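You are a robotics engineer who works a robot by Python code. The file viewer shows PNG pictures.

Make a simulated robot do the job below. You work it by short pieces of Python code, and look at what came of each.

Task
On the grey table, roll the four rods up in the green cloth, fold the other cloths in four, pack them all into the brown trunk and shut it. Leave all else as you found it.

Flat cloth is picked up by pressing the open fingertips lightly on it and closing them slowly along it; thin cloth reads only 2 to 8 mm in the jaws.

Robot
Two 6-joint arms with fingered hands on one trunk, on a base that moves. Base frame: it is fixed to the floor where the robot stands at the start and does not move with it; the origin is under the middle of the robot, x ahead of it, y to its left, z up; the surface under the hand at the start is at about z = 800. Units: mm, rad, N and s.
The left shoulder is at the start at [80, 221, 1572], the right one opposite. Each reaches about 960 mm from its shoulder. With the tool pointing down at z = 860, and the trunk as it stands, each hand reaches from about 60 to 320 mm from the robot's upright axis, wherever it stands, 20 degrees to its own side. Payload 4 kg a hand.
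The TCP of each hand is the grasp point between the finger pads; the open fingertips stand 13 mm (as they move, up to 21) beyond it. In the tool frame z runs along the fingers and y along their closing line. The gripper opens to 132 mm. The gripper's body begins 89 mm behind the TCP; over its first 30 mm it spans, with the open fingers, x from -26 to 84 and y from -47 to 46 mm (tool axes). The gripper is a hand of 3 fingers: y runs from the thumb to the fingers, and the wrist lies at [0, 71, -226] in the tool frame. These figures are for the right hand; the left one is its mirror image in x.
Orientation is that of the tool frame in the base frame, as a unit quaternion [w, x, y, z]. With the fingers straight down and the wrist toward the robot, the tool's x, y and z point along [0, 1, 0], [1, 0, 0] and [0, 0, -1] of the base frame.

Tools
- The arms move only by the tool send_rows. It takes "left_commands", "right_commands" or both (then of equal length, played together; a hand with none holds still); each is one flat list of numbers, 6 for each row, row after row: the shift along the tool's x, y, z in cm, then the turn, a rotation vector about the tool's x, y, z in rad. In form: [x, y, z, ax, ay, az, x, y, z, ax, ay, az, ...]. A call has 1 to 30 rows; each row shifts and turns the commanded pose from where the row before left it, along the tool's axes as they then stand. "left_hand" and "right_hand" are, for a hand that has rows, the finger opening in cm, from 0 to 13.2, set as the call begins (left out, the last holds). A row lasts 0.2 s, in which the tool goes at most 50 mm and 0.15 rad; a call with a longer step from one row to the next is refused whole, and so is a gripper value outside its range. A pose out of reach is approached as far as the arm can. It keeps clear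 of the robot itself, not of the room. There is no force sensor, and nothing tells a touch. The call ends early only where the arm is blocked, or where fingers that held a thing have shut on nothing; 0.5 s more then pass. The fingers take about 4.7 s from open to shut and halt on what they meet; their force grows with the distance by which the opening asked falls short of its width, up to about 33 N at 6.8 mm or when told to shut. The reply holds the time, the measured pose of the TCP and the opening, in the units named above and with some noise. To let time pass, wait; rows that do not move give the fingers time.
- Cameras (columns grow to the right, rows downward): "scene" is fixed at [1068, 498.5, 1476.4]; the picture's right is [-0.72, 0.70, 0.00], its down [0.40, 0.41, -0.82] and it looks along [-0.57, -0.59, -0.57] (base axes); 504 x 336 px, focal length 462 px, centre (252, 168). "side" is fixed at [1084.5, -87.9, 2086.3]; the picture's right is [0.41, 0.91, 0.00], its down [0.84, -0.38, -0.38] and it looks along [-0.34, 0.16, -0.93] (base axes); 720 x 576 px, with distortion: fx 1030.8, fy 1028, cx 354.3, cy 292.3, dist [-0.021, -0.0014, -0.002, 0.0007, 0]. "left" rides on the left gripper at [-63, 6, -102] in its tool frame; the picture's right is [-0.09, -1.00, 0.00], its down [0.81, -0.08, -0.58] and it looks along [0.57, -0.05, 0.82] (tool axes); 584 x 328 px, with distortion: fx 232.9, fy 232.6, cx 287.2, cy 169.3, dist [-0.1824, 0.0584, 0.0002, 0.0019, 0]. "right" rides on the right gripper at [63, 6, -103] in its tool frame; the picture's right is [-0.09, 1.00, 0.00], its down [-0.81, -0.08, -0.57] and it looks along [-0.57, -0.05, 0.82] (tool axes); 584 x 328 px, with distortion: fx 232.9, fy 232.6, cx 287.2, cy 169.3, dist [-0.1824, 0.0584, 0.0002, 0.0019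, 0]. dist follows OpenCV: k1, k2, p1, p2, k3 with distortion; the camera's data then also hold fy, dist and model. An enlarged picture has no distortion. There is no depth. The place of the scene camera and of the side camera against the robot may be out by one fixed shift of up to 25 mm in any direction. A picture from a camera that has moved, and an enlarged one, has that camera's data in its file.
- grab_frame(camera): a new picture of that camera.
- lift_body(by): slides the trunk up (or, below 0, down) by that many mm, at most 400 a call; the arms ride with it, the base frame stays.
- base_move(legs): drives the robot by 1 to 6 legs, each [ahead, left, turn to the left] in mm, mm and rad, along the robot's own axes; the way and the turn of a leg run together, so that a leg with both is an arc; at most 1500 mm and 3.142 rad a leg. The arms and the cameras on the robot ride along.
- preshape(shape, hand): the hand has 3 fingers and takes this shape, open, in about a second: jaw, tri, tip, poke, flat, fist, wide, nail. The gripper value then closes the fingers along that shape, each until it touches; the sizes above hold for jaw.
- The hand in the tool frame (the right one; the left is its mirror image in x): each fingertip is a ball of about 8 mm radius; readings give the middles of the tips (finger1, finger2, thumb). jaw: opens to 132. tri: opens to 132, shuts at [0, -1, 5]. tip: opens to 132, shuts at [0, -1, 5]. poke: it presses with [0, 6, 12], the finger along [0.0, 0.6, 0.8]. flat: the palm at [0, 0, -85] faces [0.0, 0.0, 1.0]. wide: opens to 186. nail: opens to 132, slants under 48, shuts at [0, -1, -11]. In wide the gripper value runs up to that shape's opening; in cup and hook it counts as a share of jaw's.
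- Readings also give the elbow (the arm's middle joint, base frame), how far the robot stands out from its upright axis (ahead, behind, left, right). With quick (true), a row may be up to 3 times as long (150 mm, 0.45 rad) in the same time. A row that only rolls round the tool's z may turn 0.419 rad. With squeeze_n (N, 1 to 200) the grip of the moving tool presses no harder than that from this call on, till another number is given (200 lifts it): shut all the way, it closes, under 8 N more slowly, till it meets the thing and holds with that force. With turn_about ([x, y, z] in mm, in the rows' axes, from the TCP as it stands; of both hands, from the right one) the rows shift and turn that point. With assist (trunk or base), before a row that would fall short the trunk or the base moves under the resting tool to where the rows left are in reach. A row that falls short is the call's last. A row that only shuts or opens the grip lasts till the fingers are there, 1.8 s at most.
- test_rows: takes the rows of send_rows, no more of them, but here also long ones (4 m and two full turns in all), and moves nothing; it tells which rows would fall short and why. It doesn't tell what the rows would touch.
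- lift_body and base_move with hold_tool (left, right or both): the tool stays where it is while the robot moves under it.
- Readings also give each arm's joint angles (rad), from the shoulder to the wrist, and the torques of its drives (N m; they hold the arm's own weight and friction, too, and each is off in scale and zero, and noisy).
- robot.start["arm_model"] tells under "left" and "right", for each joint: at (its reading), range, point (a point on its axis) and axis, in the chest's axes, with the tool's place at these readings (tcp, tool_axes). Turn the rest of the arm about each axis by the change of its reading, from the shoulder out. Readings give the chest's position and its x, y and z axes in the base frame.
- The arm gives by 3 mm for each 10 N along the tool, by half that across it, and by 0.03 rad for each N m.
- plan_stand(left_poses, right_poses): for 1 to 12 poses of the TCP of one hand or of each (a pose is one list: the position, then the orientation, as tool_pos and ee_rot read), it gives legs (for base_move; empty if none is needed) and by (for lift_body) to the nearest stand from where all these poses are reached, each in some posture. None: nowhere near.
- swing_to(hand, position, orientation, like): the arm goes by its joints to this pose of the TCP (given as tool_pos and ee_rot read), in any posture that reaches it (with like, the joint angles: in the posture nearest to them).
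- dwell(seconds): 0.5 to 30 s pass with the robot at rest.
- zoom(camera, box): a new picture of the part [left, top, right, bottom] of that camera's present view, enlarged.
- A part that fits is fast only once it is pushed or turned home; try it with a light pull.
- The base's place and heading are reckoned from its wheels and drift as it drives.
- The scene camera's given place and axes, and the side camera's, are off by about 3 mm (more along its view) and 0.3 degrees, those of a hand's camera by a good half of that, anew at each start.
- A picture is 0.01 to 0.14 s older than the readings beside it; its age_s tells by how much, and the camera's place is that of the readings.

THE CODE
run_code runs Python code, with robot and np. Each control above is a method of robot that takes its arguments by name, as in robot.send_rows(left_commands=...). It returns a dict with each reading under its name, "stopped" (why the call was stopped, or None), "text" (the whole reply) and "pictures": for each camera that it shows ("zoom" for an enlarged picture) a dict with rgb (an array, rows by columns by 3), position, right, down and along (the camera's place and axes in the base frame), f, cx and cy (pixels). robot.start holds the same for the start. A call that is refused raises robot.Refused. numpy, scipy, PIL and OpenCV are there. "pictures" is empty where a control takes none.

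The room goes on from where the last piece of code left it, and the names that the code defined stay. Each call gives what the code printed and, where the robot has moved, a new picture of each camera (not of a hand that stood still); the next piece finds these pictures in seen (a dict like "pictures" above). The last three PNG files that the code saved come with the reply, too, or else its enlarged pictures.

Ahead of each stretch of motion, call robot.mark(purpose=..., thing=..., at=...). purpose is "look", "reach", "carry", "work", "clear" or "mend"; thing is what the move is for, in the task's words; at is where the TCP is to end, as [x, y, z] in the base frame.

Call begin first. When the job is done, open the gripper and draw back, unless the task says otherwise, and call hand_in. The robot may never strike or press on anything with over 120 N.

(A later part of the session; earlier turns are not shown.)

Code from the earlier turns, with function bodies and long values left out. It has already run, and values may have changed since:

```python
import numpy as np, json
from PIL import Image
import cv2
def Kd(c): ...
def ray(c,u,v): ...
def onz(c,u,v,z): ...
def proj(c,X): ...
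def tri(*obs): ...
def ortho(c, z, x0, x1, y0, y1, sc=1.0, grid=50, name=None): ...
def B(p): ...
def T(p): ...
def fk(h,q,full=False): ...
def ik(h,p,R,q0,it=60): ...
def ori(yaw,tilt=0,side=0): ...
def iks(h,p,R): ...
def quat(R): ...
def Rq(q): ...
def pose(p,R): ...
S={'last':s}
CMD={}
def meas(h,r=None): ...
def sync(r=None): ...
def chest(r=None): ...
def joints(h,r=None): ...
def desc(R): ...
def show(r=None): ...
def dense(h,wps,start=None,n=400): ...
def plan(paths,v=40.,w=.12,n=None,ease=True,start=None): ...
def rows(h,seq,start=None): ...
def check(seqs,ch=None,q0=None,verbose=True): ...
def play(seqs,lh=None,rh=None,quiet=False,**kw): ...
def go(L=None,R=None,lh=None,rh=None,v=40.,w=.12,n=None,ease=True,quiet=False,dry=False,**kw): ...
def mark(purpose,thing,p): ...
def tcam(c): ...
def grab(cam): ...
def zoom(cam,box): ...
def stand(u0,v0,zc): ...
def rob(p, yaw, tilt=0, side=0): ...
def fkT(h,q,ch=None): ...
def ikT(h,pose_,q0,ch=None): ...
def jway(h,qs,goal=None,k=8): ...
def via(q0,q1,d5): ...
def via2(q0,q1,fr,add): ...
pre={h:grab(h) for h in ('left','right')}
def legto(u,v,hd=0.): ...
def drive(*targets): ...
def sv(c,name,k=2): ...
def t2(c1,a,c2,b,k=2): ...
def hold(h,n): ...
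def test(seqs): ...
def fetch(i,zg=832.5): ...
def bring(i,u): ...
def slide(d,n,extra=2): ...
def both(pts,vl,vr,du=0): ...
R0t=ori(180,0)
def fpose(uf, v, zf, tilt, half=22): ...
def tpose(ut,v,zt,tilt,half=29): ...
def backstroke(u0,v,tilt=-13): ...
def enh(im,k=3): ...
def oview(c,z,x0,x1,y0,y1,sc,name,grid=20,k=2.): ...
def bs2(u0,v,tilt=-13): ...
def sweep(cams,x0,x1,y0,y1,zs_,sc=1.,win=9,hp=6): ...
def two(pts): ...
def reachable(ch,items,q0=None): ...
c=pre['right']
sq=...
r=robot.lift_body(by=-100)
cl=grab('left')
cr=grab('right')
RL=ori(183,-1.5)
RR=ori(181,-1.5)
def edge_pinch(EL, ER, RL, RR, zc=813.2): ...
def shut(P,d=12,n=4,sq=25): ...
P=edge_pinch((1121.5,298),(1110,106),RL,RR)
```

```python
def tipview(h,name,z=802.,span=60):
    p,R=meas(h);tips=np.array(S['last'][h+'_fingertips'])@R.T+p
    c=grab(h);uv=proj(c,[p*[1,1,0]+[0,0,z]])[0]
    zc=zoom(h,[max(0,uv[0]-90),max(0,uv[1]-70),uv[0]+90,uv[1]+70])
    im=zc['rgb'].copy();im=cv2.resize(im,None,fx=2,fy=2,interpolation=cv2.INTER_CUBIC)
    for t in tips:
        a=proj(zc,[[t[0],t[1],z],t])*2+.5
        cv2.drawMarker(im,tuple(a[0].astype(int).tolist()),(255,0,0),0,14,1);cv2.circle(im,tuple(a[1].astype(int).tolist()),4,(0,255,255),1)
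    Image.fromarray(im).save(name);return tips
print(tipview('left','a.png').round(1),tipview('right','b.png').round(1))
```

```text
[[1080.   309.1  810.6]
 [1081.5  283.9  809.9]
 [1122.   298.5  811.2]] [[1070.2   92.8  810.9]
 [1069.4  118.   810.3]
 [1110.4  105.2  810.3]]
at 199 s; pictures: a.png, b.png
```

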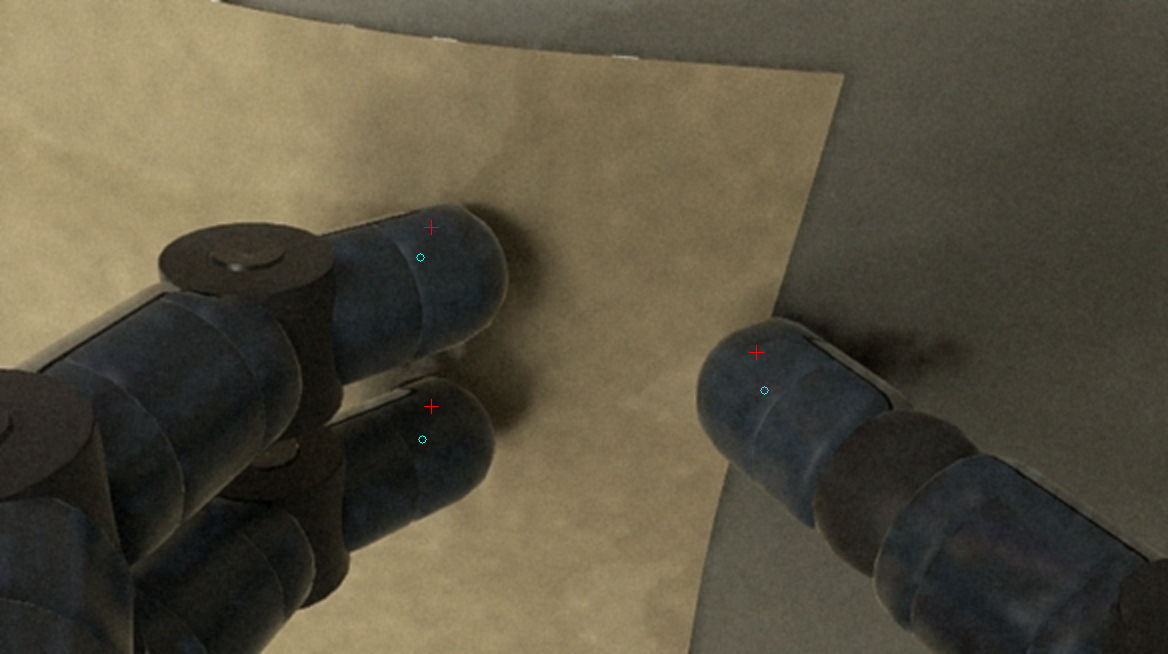

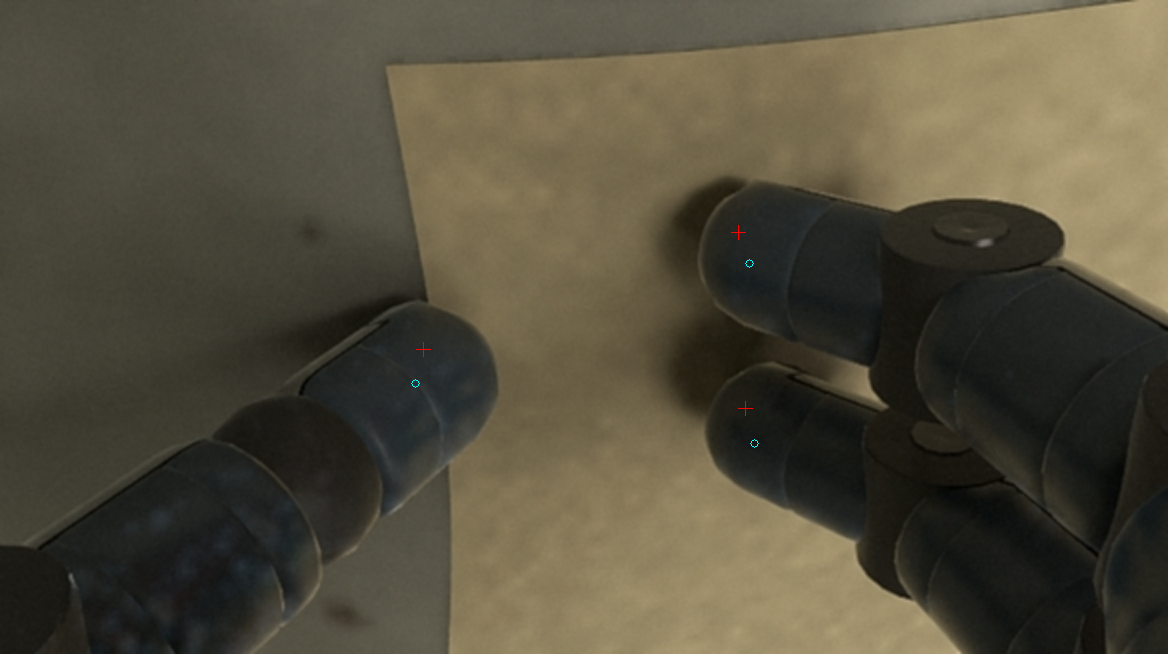

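```python
mark('work','beige cloth',[881,313,820])
shut(P)
def arc(A,Bt,fr,H=88):
    # points of a fold's arc from A to Bt (xyz), at fractions of the half turn
    A=np.array(A,float);Bt=np.array(Bt,float);o=[]
    for f in fr:
        a=np.pi*f;s_=(1-np.cos(a))/2;s_=.85*s_+.15*f
        o.append(A+(Bt-A)*s_+[0,0,H*np.sin(a)])
    return o
A={h:CMD[h][0]*[1,1,0]+[0,0,815] for h in CMD};Tg={'left':[881,313,820.5],'right':[866,121,820]}
ARC={h:arc(A[h],Tg[h],[.06,.15,.3,.5,.7,.85,1]) for h in A}
go(L=ARC['left'][:2],R=ARC['right'][:2],v=14)
```

```text
t 200.9 stopped None
  left [1089.5  295.2  816. ] yaw -177 tilt -1 side -0 err [ 1.4 -0.8  2.8] open 0.0 tips [[-12.3, 3.0, 5.1], [12.2, 2.1, 4.8], [0.6, -6.1, 3.4]] q [-0.28  0.48  0.87 -0.3  -0.72 -2.65]
  right [1078.1  106.3  815.1] yaw -179 tilt -1 side 0 err [1.5 1.3 1.9] open 0.0 tips [[11.8, 2.8, 4.9], [-12.2, 3.3, 5.3], [0.2, -8.3, 3.0]] q [-0.22  0.4   0.99 -0.19 -0.74 -2.84]
t 202.8 stopped None
  left [1074.   296.2  854.4] yaw -177 tilt -2 side -0 err [ 0.1 -0.9 -0.9] open 0.0 tips [[-12.3, 3.0, 5.1], [12.2, 2.1, 4.8], [0.6, -6.1, 3.4]] q [-0.28  0.39  1.13 -0.26 -0.89 -2.71]
  right [1062.4  107.6  854.9] yaw -179 tilt -2 side -0 err [ 0.3  1.4 -0.4] open 0.0 tips [[11.8, 2.8, 4.9], [-12.2, 3.3, 5.3], [-0.4, -7.0, 3.8]] q [-0.22  0.32  1.23 -0.17 -0.9  -2.87]
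at 203 s; pictures: scene, right, left, side
```

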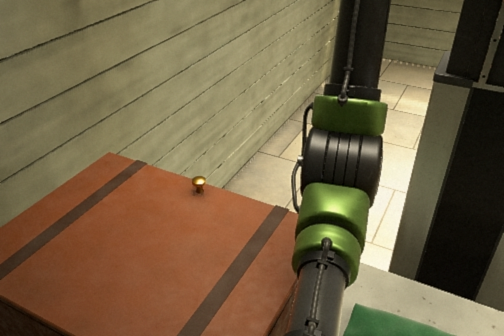

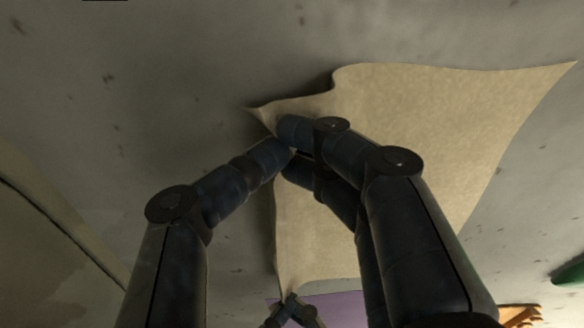

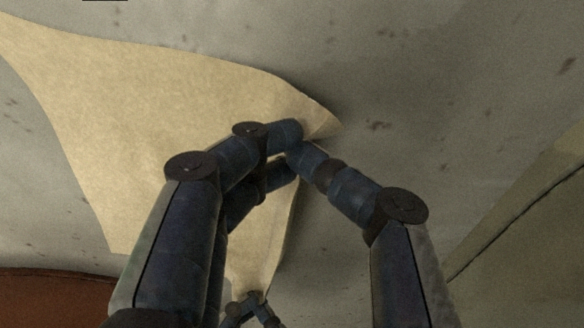

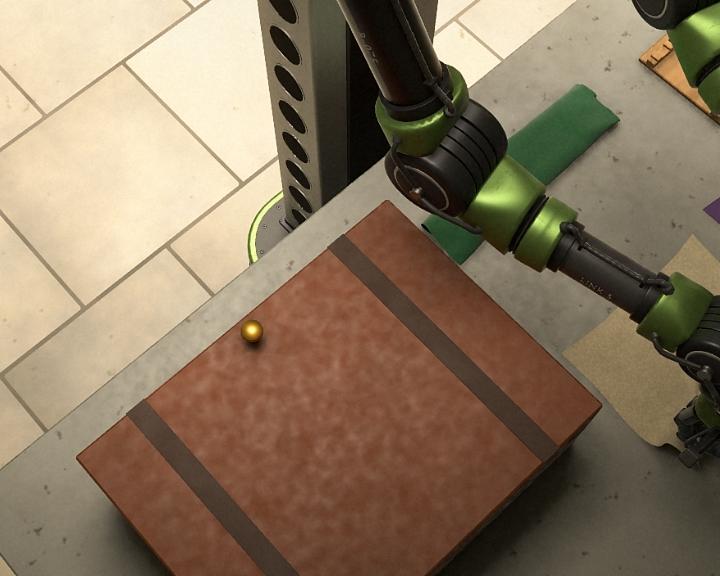

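```python
go(L=ARC['left'][2:5],R=ARC['right'][2:5],v=22)
cl=grab('left');cr=grab('right')
oview(cl,802,820,1060,40,400,3,'a.png',10,.3);oview(cr,802,820,1060,40,400,3,'b.png',10,.3);
```

```text
t 205.2 stopped None
  left [927.  308.7 889.6] yaw -177 tilt -2 side -0 err [ 0.3 -0.6 -0.9] open 0.0 tips [[-12.3, 3.0, 5.1], [12.2, 2.1, 4.8], [0.6, -6.1, 3.4]] q [-0.36 -0.02  1.76 -0.28 -1.13 -2.7 ]
  right [913.4 119.2 890.1] yaw -179 tilt -1 side 0 err [1.1 1.7 0. ] open 0.0 tips [[11.8, 2.8, 4.9], [-12.2, 3.3, 5.3], [-0.4, -7.0, 3.8]] q [-0.35 -0.07  1.81 -0.23 -1.11 -2.77]
at 206 s; pictures: scene, right, left, side, a.png, b.png
```

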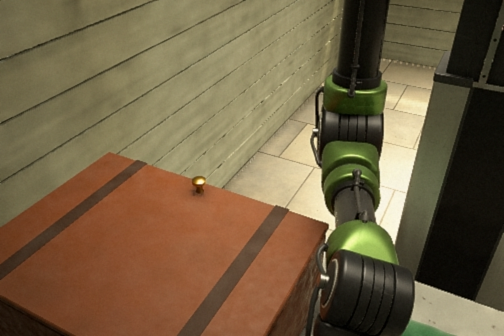

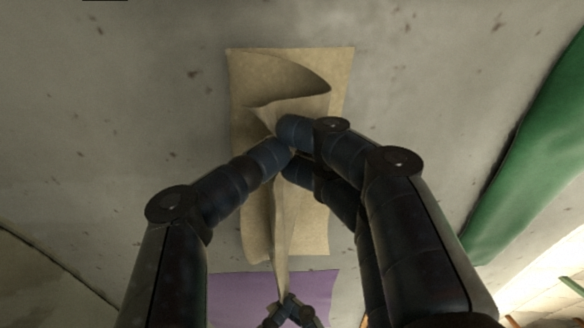

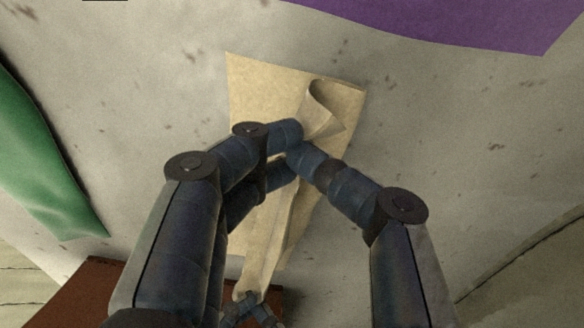

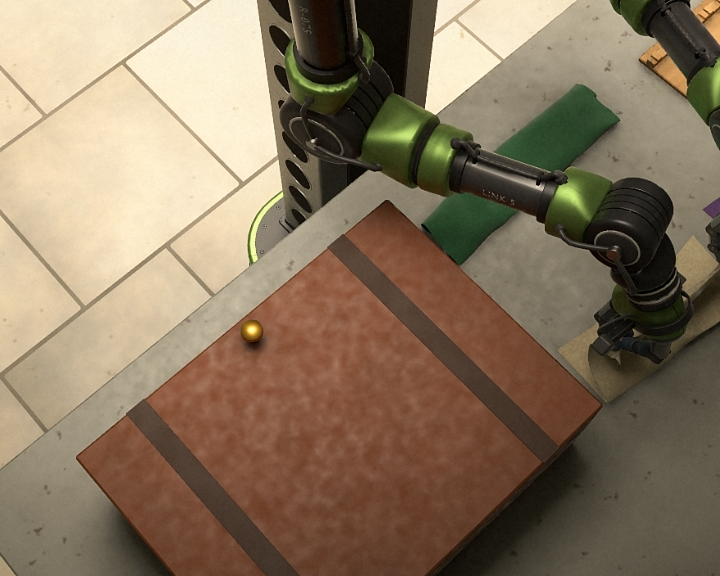

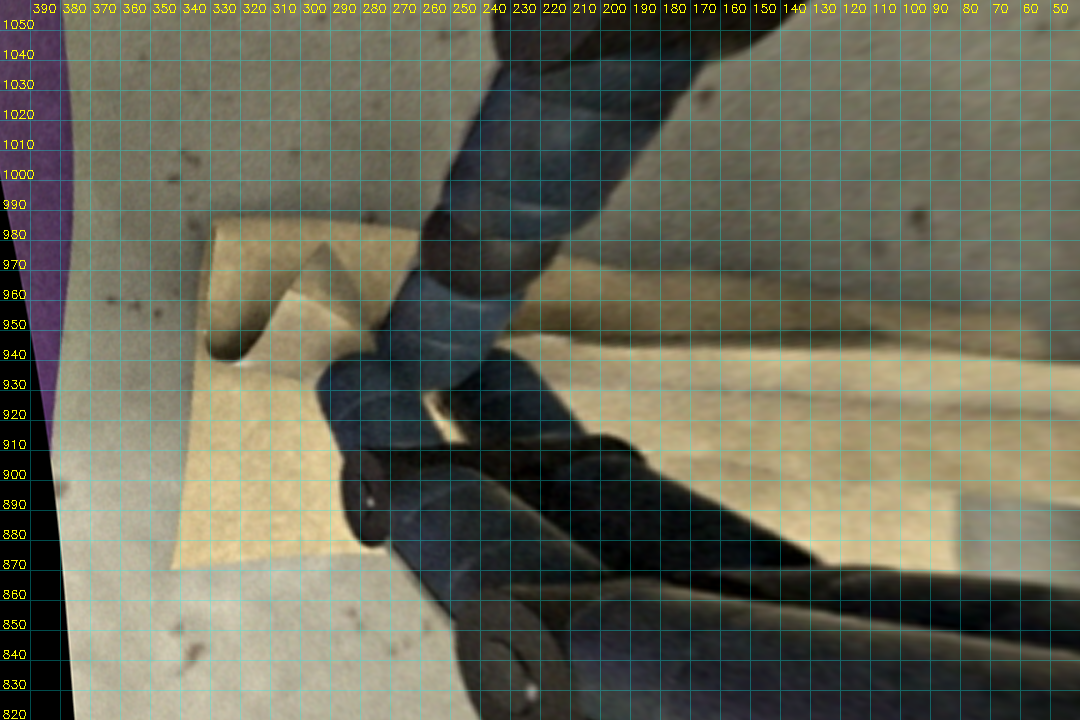

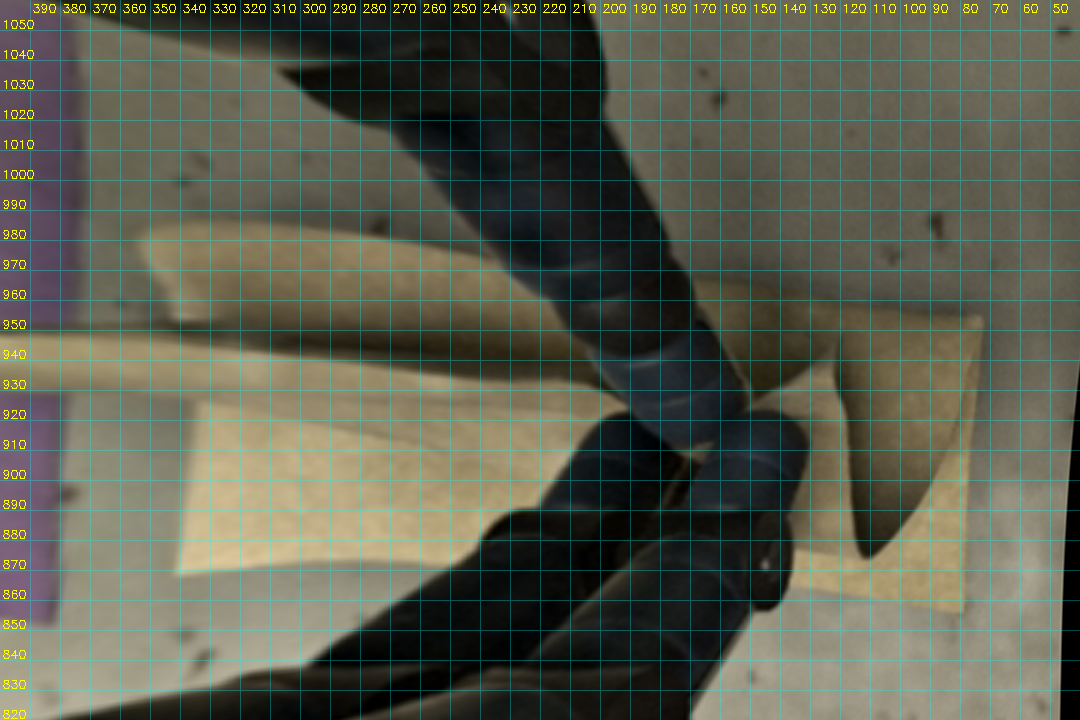

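```python
mark('mend','beige cloth',[1018,302,900])
go(L=[[955,307,912],[988,304,925],[1020,302,898]],R=[[940,116,917],[968,113,930],[1007,111,899]],v=18)
cl=grab('left');cr=grab('right')
oview(cl,802,820,1060,40,400,3,'a.png',10,.3);oview(cr,802,820,1060,40,400,3,'b.png',10,.3);
```

```text
t 207.8 stopped None
  left [1019.9  301.7  897.3] yaw -177 tilt -2 side -0 err [-0.1 -0.3 -0.7] open 0.0 tips [[-12.3, 3.0, 5.1], [12.2, 2.1, 4.8], [0.6, -6.1, 3.4]] q [-0.3   0.22  1.49 -0.24 -1.09 -2.74]
  right [1007.5  112.9  898.6] yaw -179 tilt -2 side 0 err [ 0.5  1.9 -0.4] open 0.0 tips [[11.8, 2.8, 4.9], [-12.3, 1.7, 4.9], [-0.4, -7.0, 3.8]] q [-0.26  0.17  1.57 -0.17 -1.08 -2.86]
at 208 s; pictures: scene, right, left, side, a.png, b.png
```

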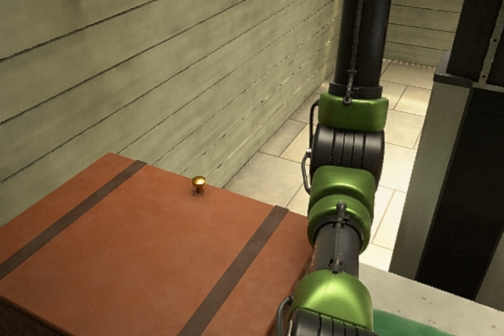

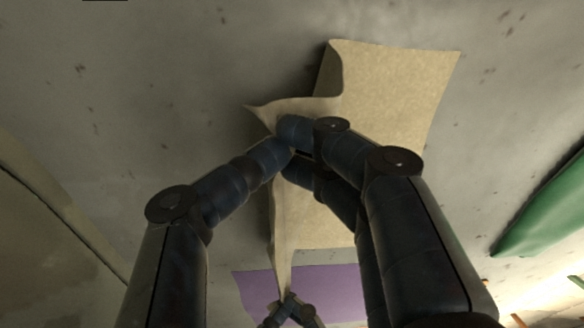

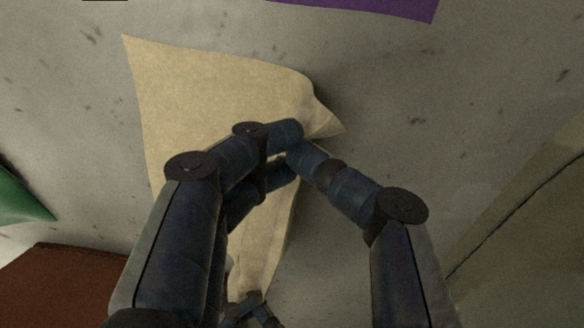

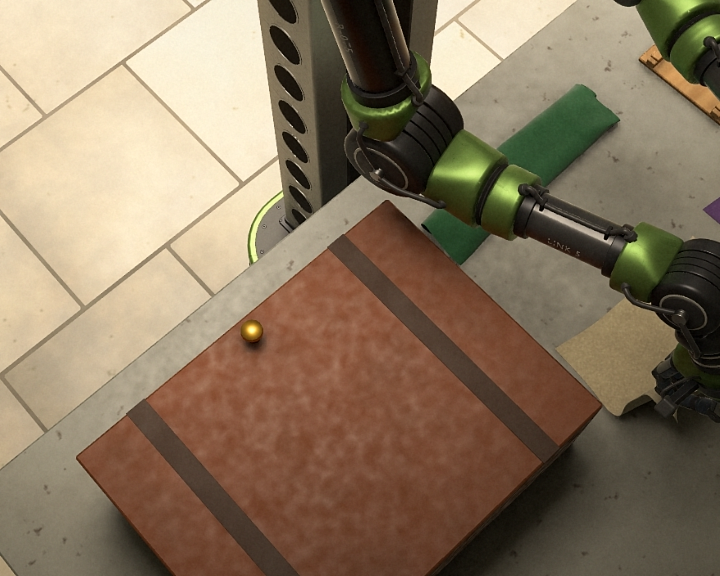

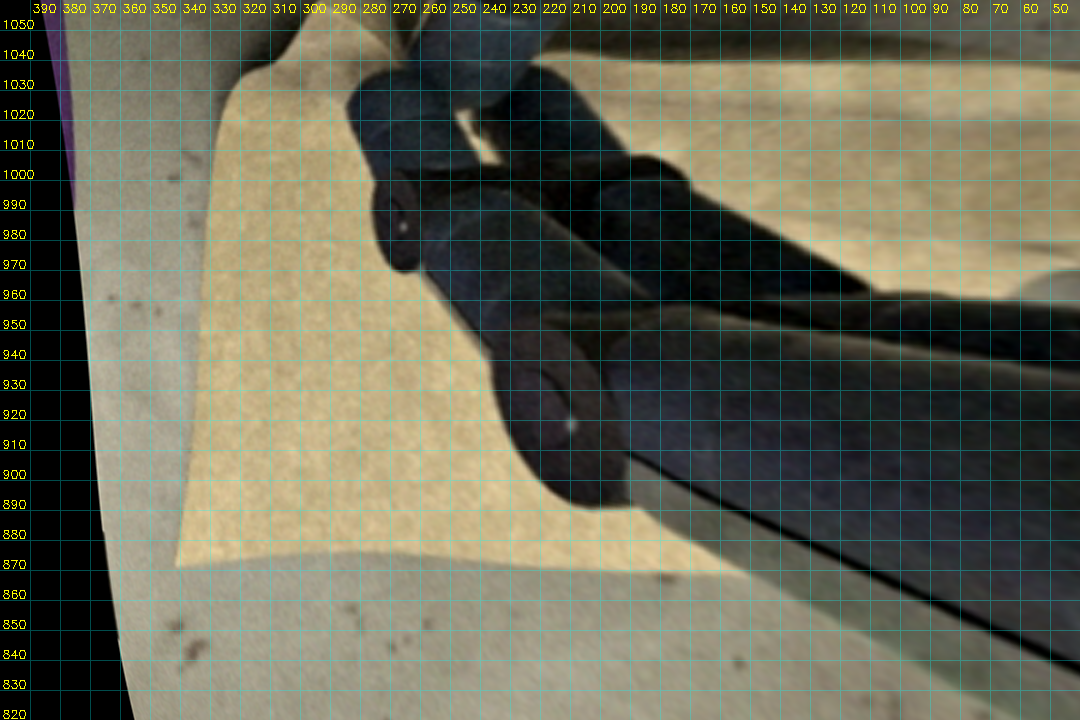

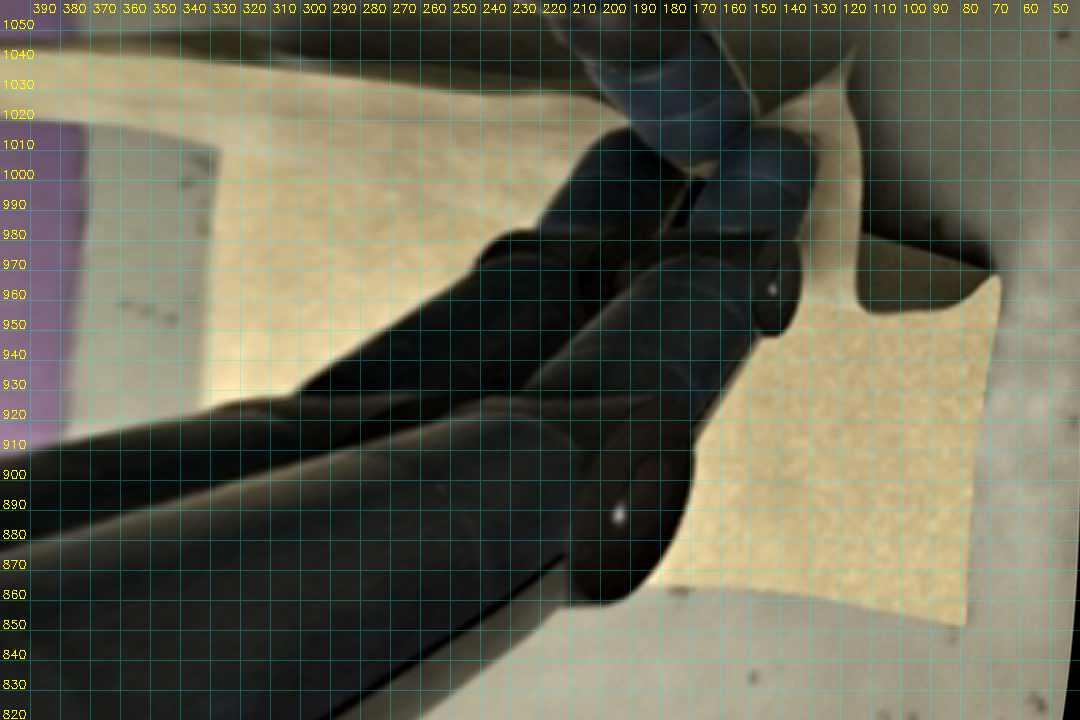

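```python
go(L=[[1048,301,872]],R=[[1046,109.5,866]],v=14,quiet=True)
mark('work','beige cloth',[893,306,821])
go(L=[[1010,302,868],[960,304,860],[920,305.5,838],[895,306,822]],R=[[1000,110,867],[944,112,860],[903,113,838],[878,113.5,821.5]],v=16)
cl=grab('left');cr=grab('right')
oview(cl,804,820,1060,40,400,3,'a.png',10,.3);oview(cr,804,820,1060,40,400,3,'b.png',10,.3);
```

```text
t 212.9 stopped None
  left [895.6 305.3 821.8] yaw -177 tilt -2 side -0 err [ 0.6 -0.7 -0.2] open 0.0 tips [[-12.3, 3.0, 5.1], [12.2, 2.1, 4.8], [0.6, -6.1, 3.4]] q [-0.4  -0.09  1.64 -0.33 -0.95 -2.58]
  right [878.9 115.6 822.1] yaw -179 tilt -1 side 0 err [0.9 2.1 0.6] open 0.0 tips [[11.8, 2.8, 4.9], [-12.3, 1.7, 4.9], [-0.4, -7.0, 3.8]] q [-0.37 -0.15  1.7  -0.28 -0.92 -2.68]
at 213 s; pictures: scene, right, left, side, a.png, b.png
```

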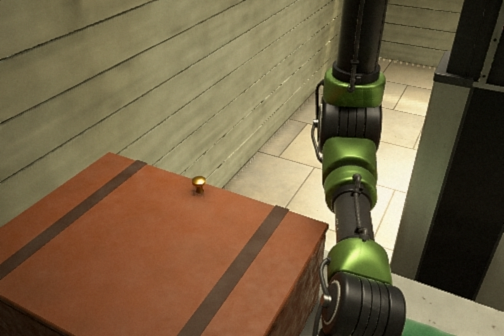

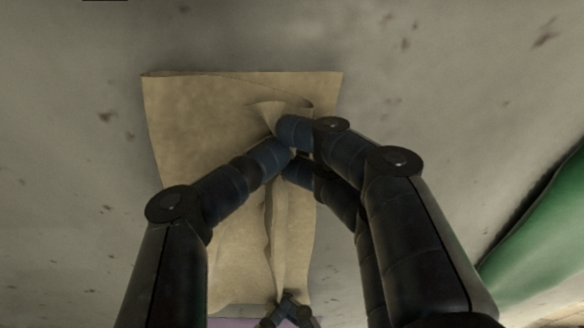

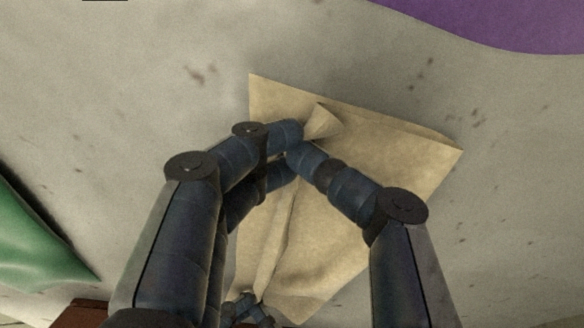

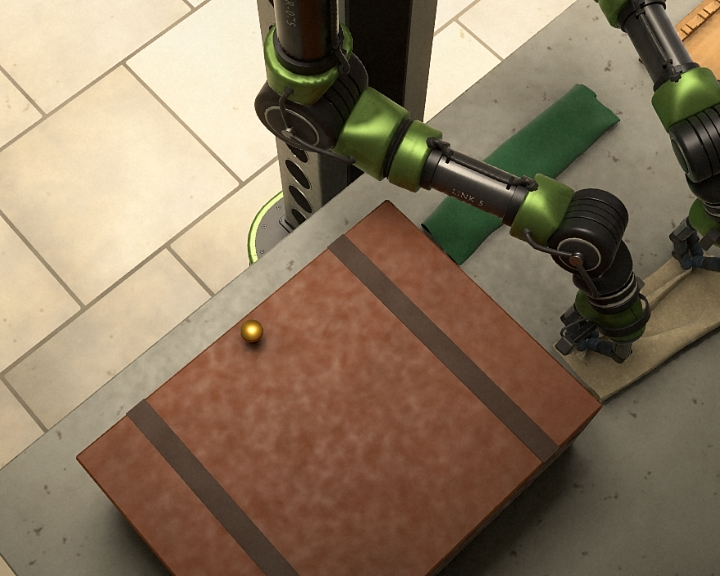

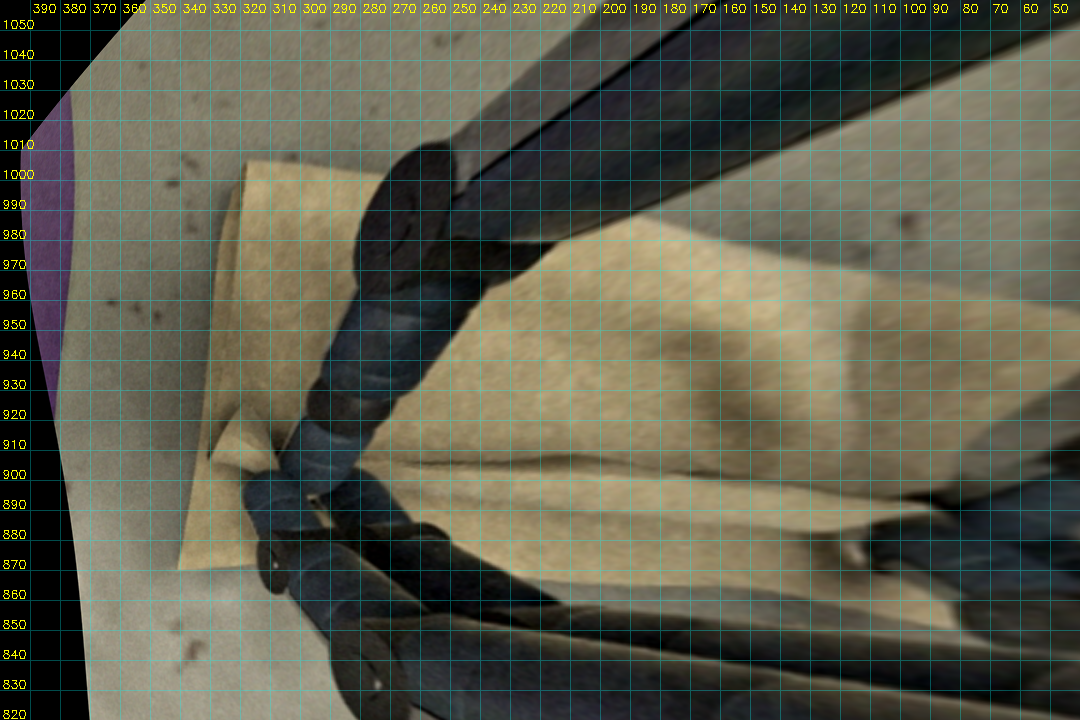

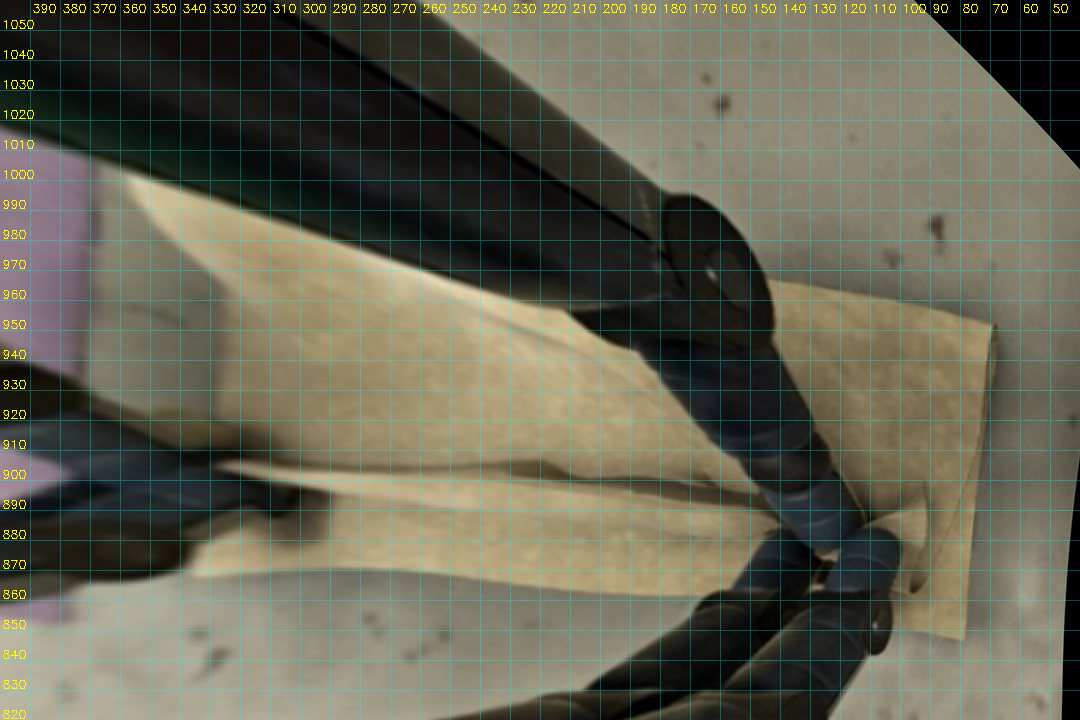

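```python
sv(zoom('right',[130,50,380,240]),'a.png');sv(zoom('left',[200,200,380,328]),'b.png');sv(zoom('side',[540,230,720,420]),'c.png',1.5)
```

```text
at 213 s; pictures: a.png, b.png, c.png
```

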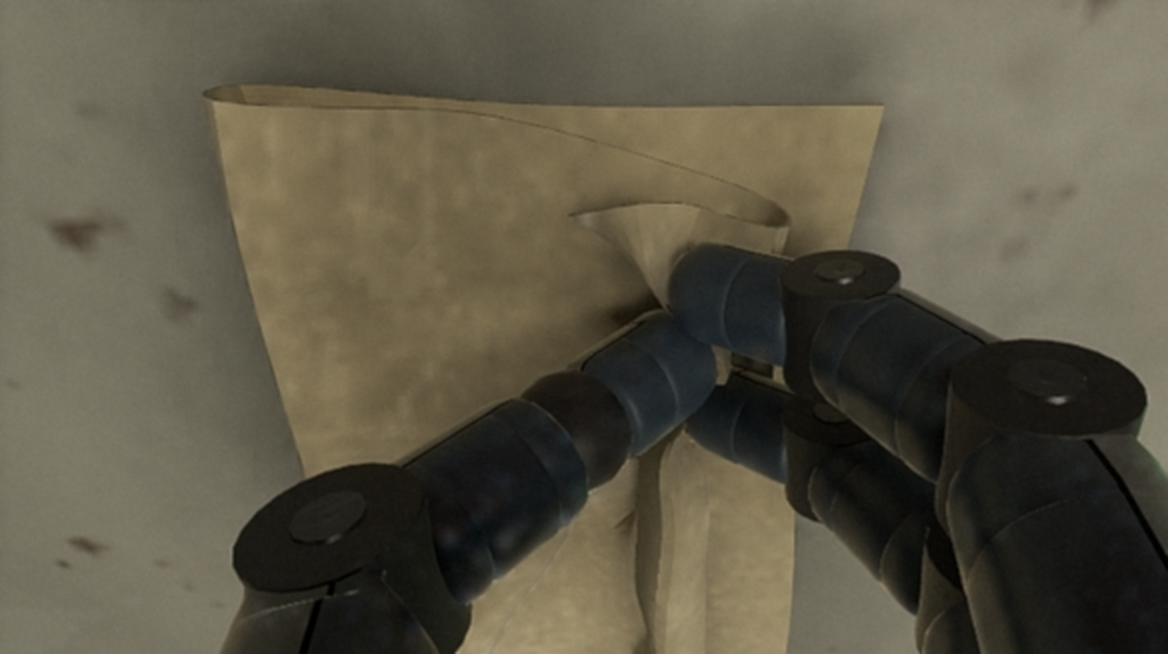

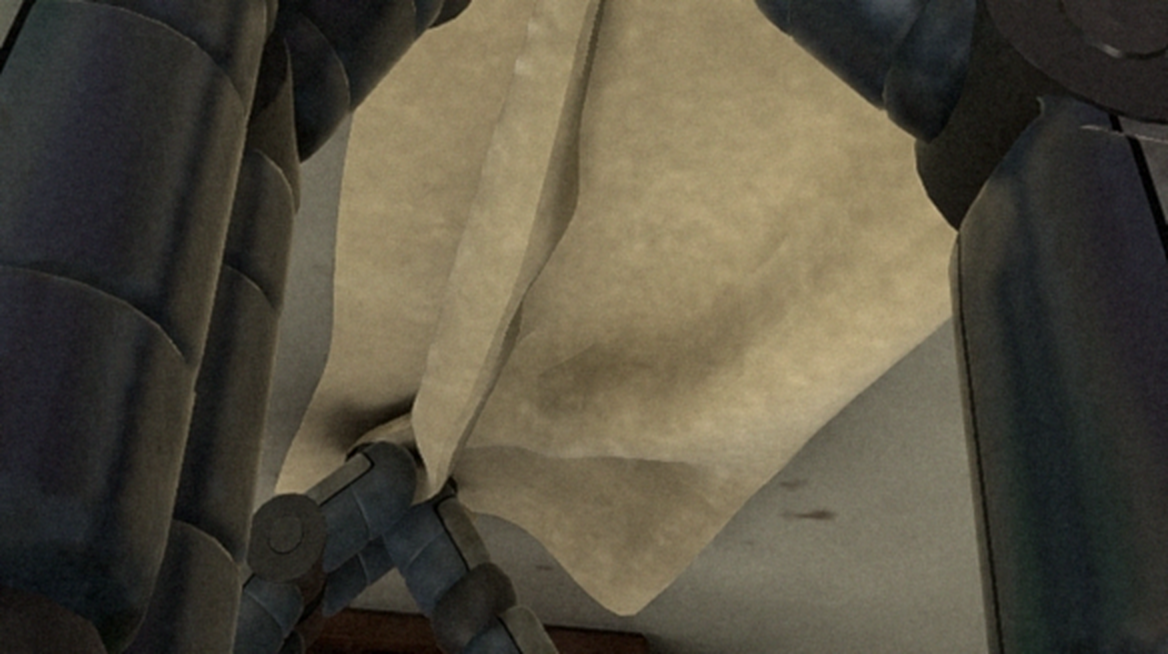

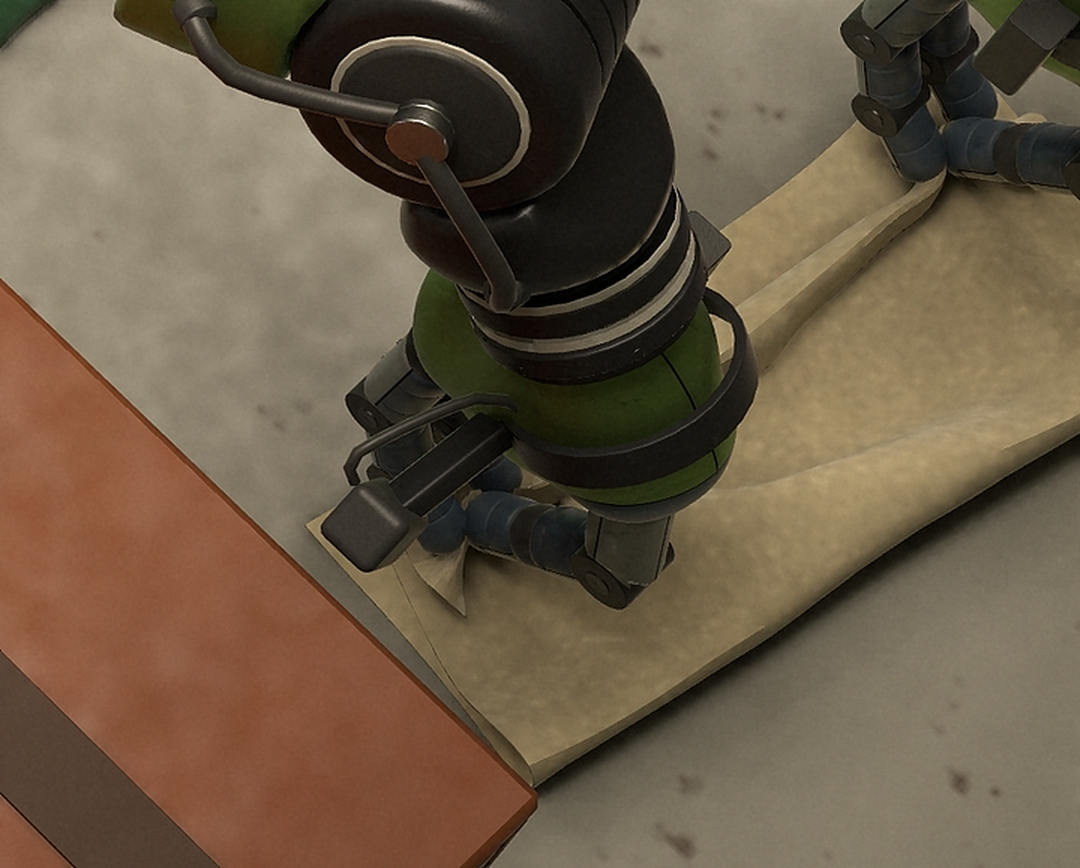

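```python
mark('mend','beige cloth',[1066,108,818])
go(L=[[945,304.5,868],[1000,303,908],[1055,301,868],[1100,299,820]],R=[[918,113,860],[965,112.5,896],[1020,111,860],[1066,110,818]],v=24,quiet=True)
go(R=[[1078,110,819],[1088,110,845]],rh=24,v=7)
cr=grab('right');oview(cr,802,820,1160,40,400,2.8,'b.png',10,.3);sv(zoom('right',[150,40,400,240]),'a.png')
```

```text
t 218.3 stopped None
  left [1099.4  299.7  819.6] yaw -177 tilt -2 side -0 err [-0.6  0.7 -0.4] open 0.0 tips [[-12.3, 3.0, 5.1], [12.2, 2.1, 4.8], [0.6, -6.1, 3.4]] q [-0.26  0.51  0.84 -0.3  -0.72 -2.67]
  right [1088.2  110.4  844. ] yaw -179 tilt -2 side -0 err [ 0.2  0.4 -1. ] open 23.8 tips [[11.4, 20.1, 6.6], [-11.4, 20.0, 5.3], [-0.5, -21.2, 3.6]] q [-0.22  0.41  1.07 -0.18 -0.82 -2.86]
at 218 s; pictures: scene, right, left, side, b.png, a.png
```

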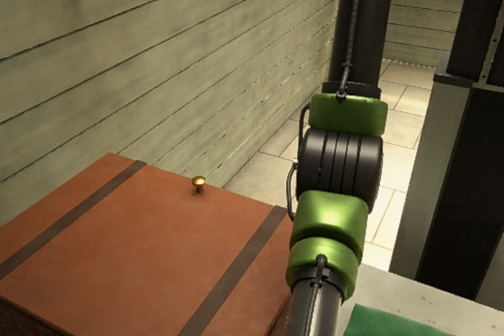

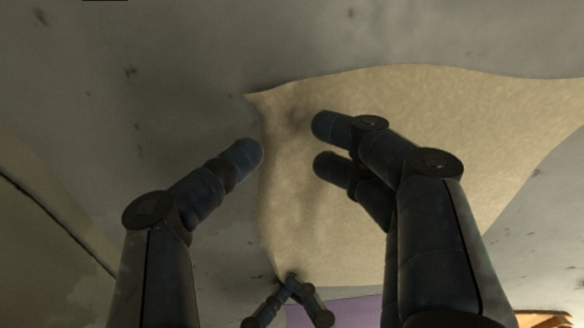

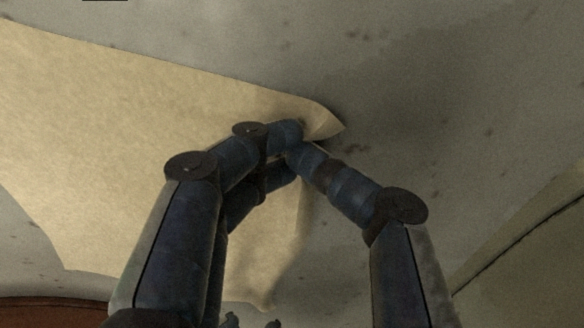

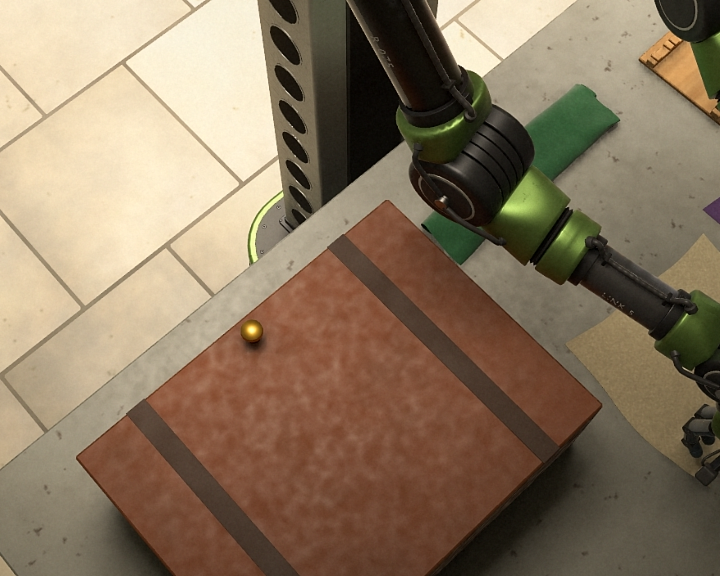

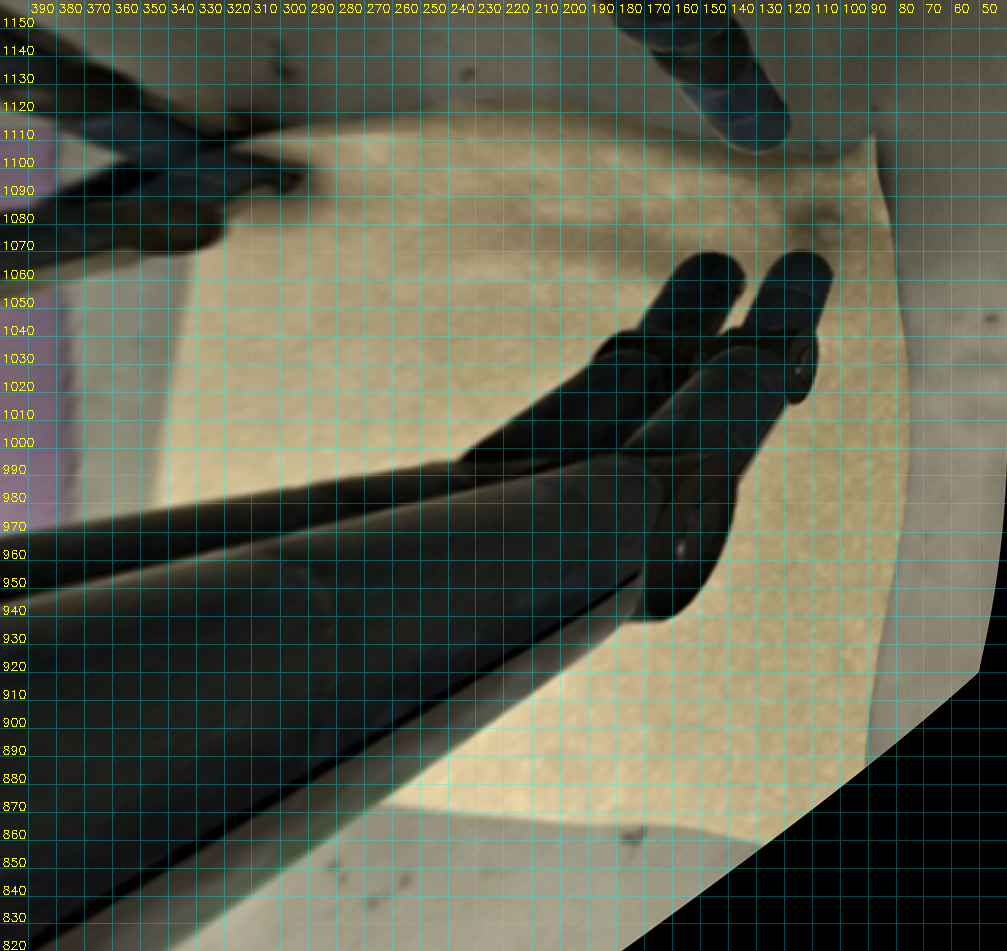

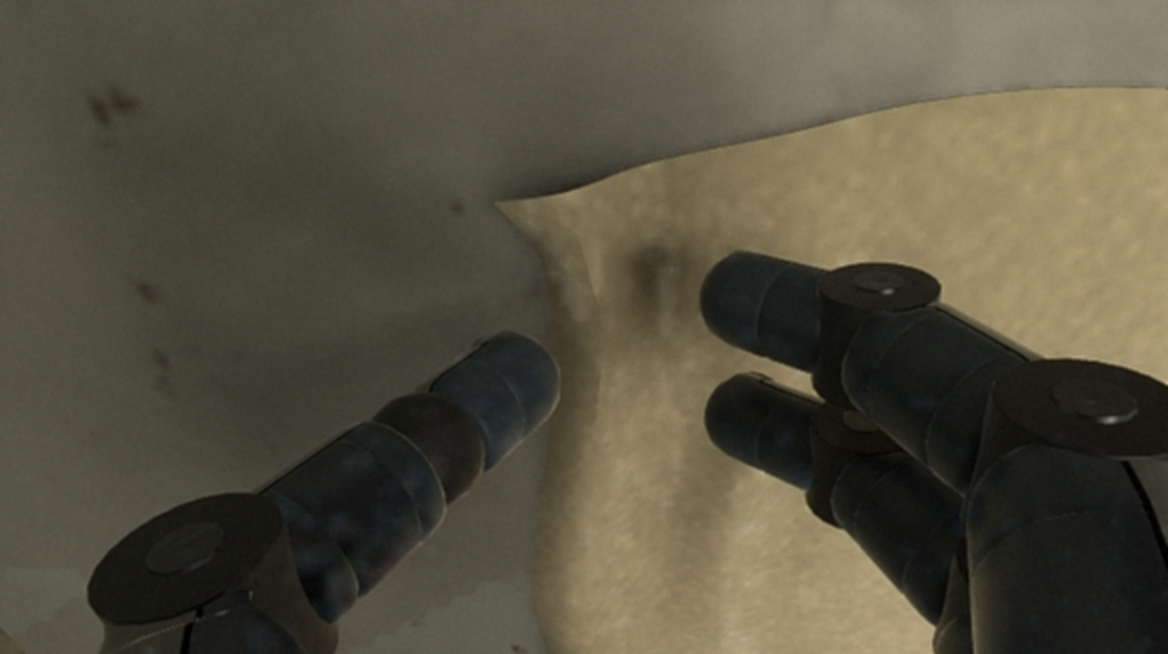

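```python
mark('mend','beige cloth',[1091,114,814])
go(R=[[1091,114,830]],rh=17,n=3,quiet=True)
go(R=[[1091,114,814]],v=10)
tipview('right','a.png')
play(slide({'right':[-7,0,0]},3),rh=0,squeeze_n=25)
go(L=[[1085,300,838]],R=[[1071,112,838]],v=10)
sv(zoom('right',[150,40,400,240]),'b.png');sv(zoom('left',[200,200,380,328]),'c.png')
```

```text
t 220.8 stopped None
  left [1099.2  299.9  819.8] yaw -177 tilt -2 side -0 err [-0.8  0.9 -0.2] open 0.0 tips [[-12.3, 3.0, 5.1], [12.2, 2.1, 4.8], [0.6, -6.1, 3.4]] q [-0.26  0.51  0.84 -0.3  -0.72 -2.67]
  right [1091.8  114.3  814.9] yaw -179 tilt -2 side -0 err [0.8 0.3 0.9] open 17.5 tips [[11.9, 15.5, 5.2], [-11.7, 15.8, 5.0], [-0.4, -16.5, 3.9]] q [-0.22  0.45  0.91 -0.2  -0.71 -2.82]
t 222.3 stopped None
  left [1099.1  299.9  819.8] yaw -177 tilt -2 side 0 err [-0.9  0.9 -0.2] open 0.0 tips [[-12.3, 3.0, 5.1], [12.2, 2.1, 4.8], [0.6, -6.1, 3.4]] q [-0.26  0.51  0.83 -0.3  -0.72 -2.67]
  right [1085.1  114.3  815.5] yaw -179 tilt -1 side -0 err [1.1 0.3 1.5] open 0.0 tips [[11.2, 3.4, 6.0], [-12.5, 6.2, 6.4], [-0.4, -9.7, 4.8]] q [-0.23  0.43  0.95 -0.2  -0.72 -2.82]
t 224.2 stopped None
  left [1085.1  300.1  837.3] yaw -177 tilt -2 side -0 err [ 0.1  0.1 -0.7] open 0.0 tips [[-12.3, 3.0, 5.1], [12.2, 2.1, 4.8], [0.6, -6.1, 3.4]] q [-0.27  0.43  1.01 -0.27 -0.82 -2.7 ]
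  right [1071.9  112.5  837.3] yaw -179 tilt -2 side -0 err [ 0.9  0.5 -0.7] open 0.0 tips [[12.1, 4.1, 4.8], [-12.1, 3.5, 4.9], [0.4, -7.2, 4.4]] q [-0.23  0.36  1.12 -0.18 -0.83 -2.84]
at 224 s; pictures: scene, right, left, side, a.png, b.png, c.png
```

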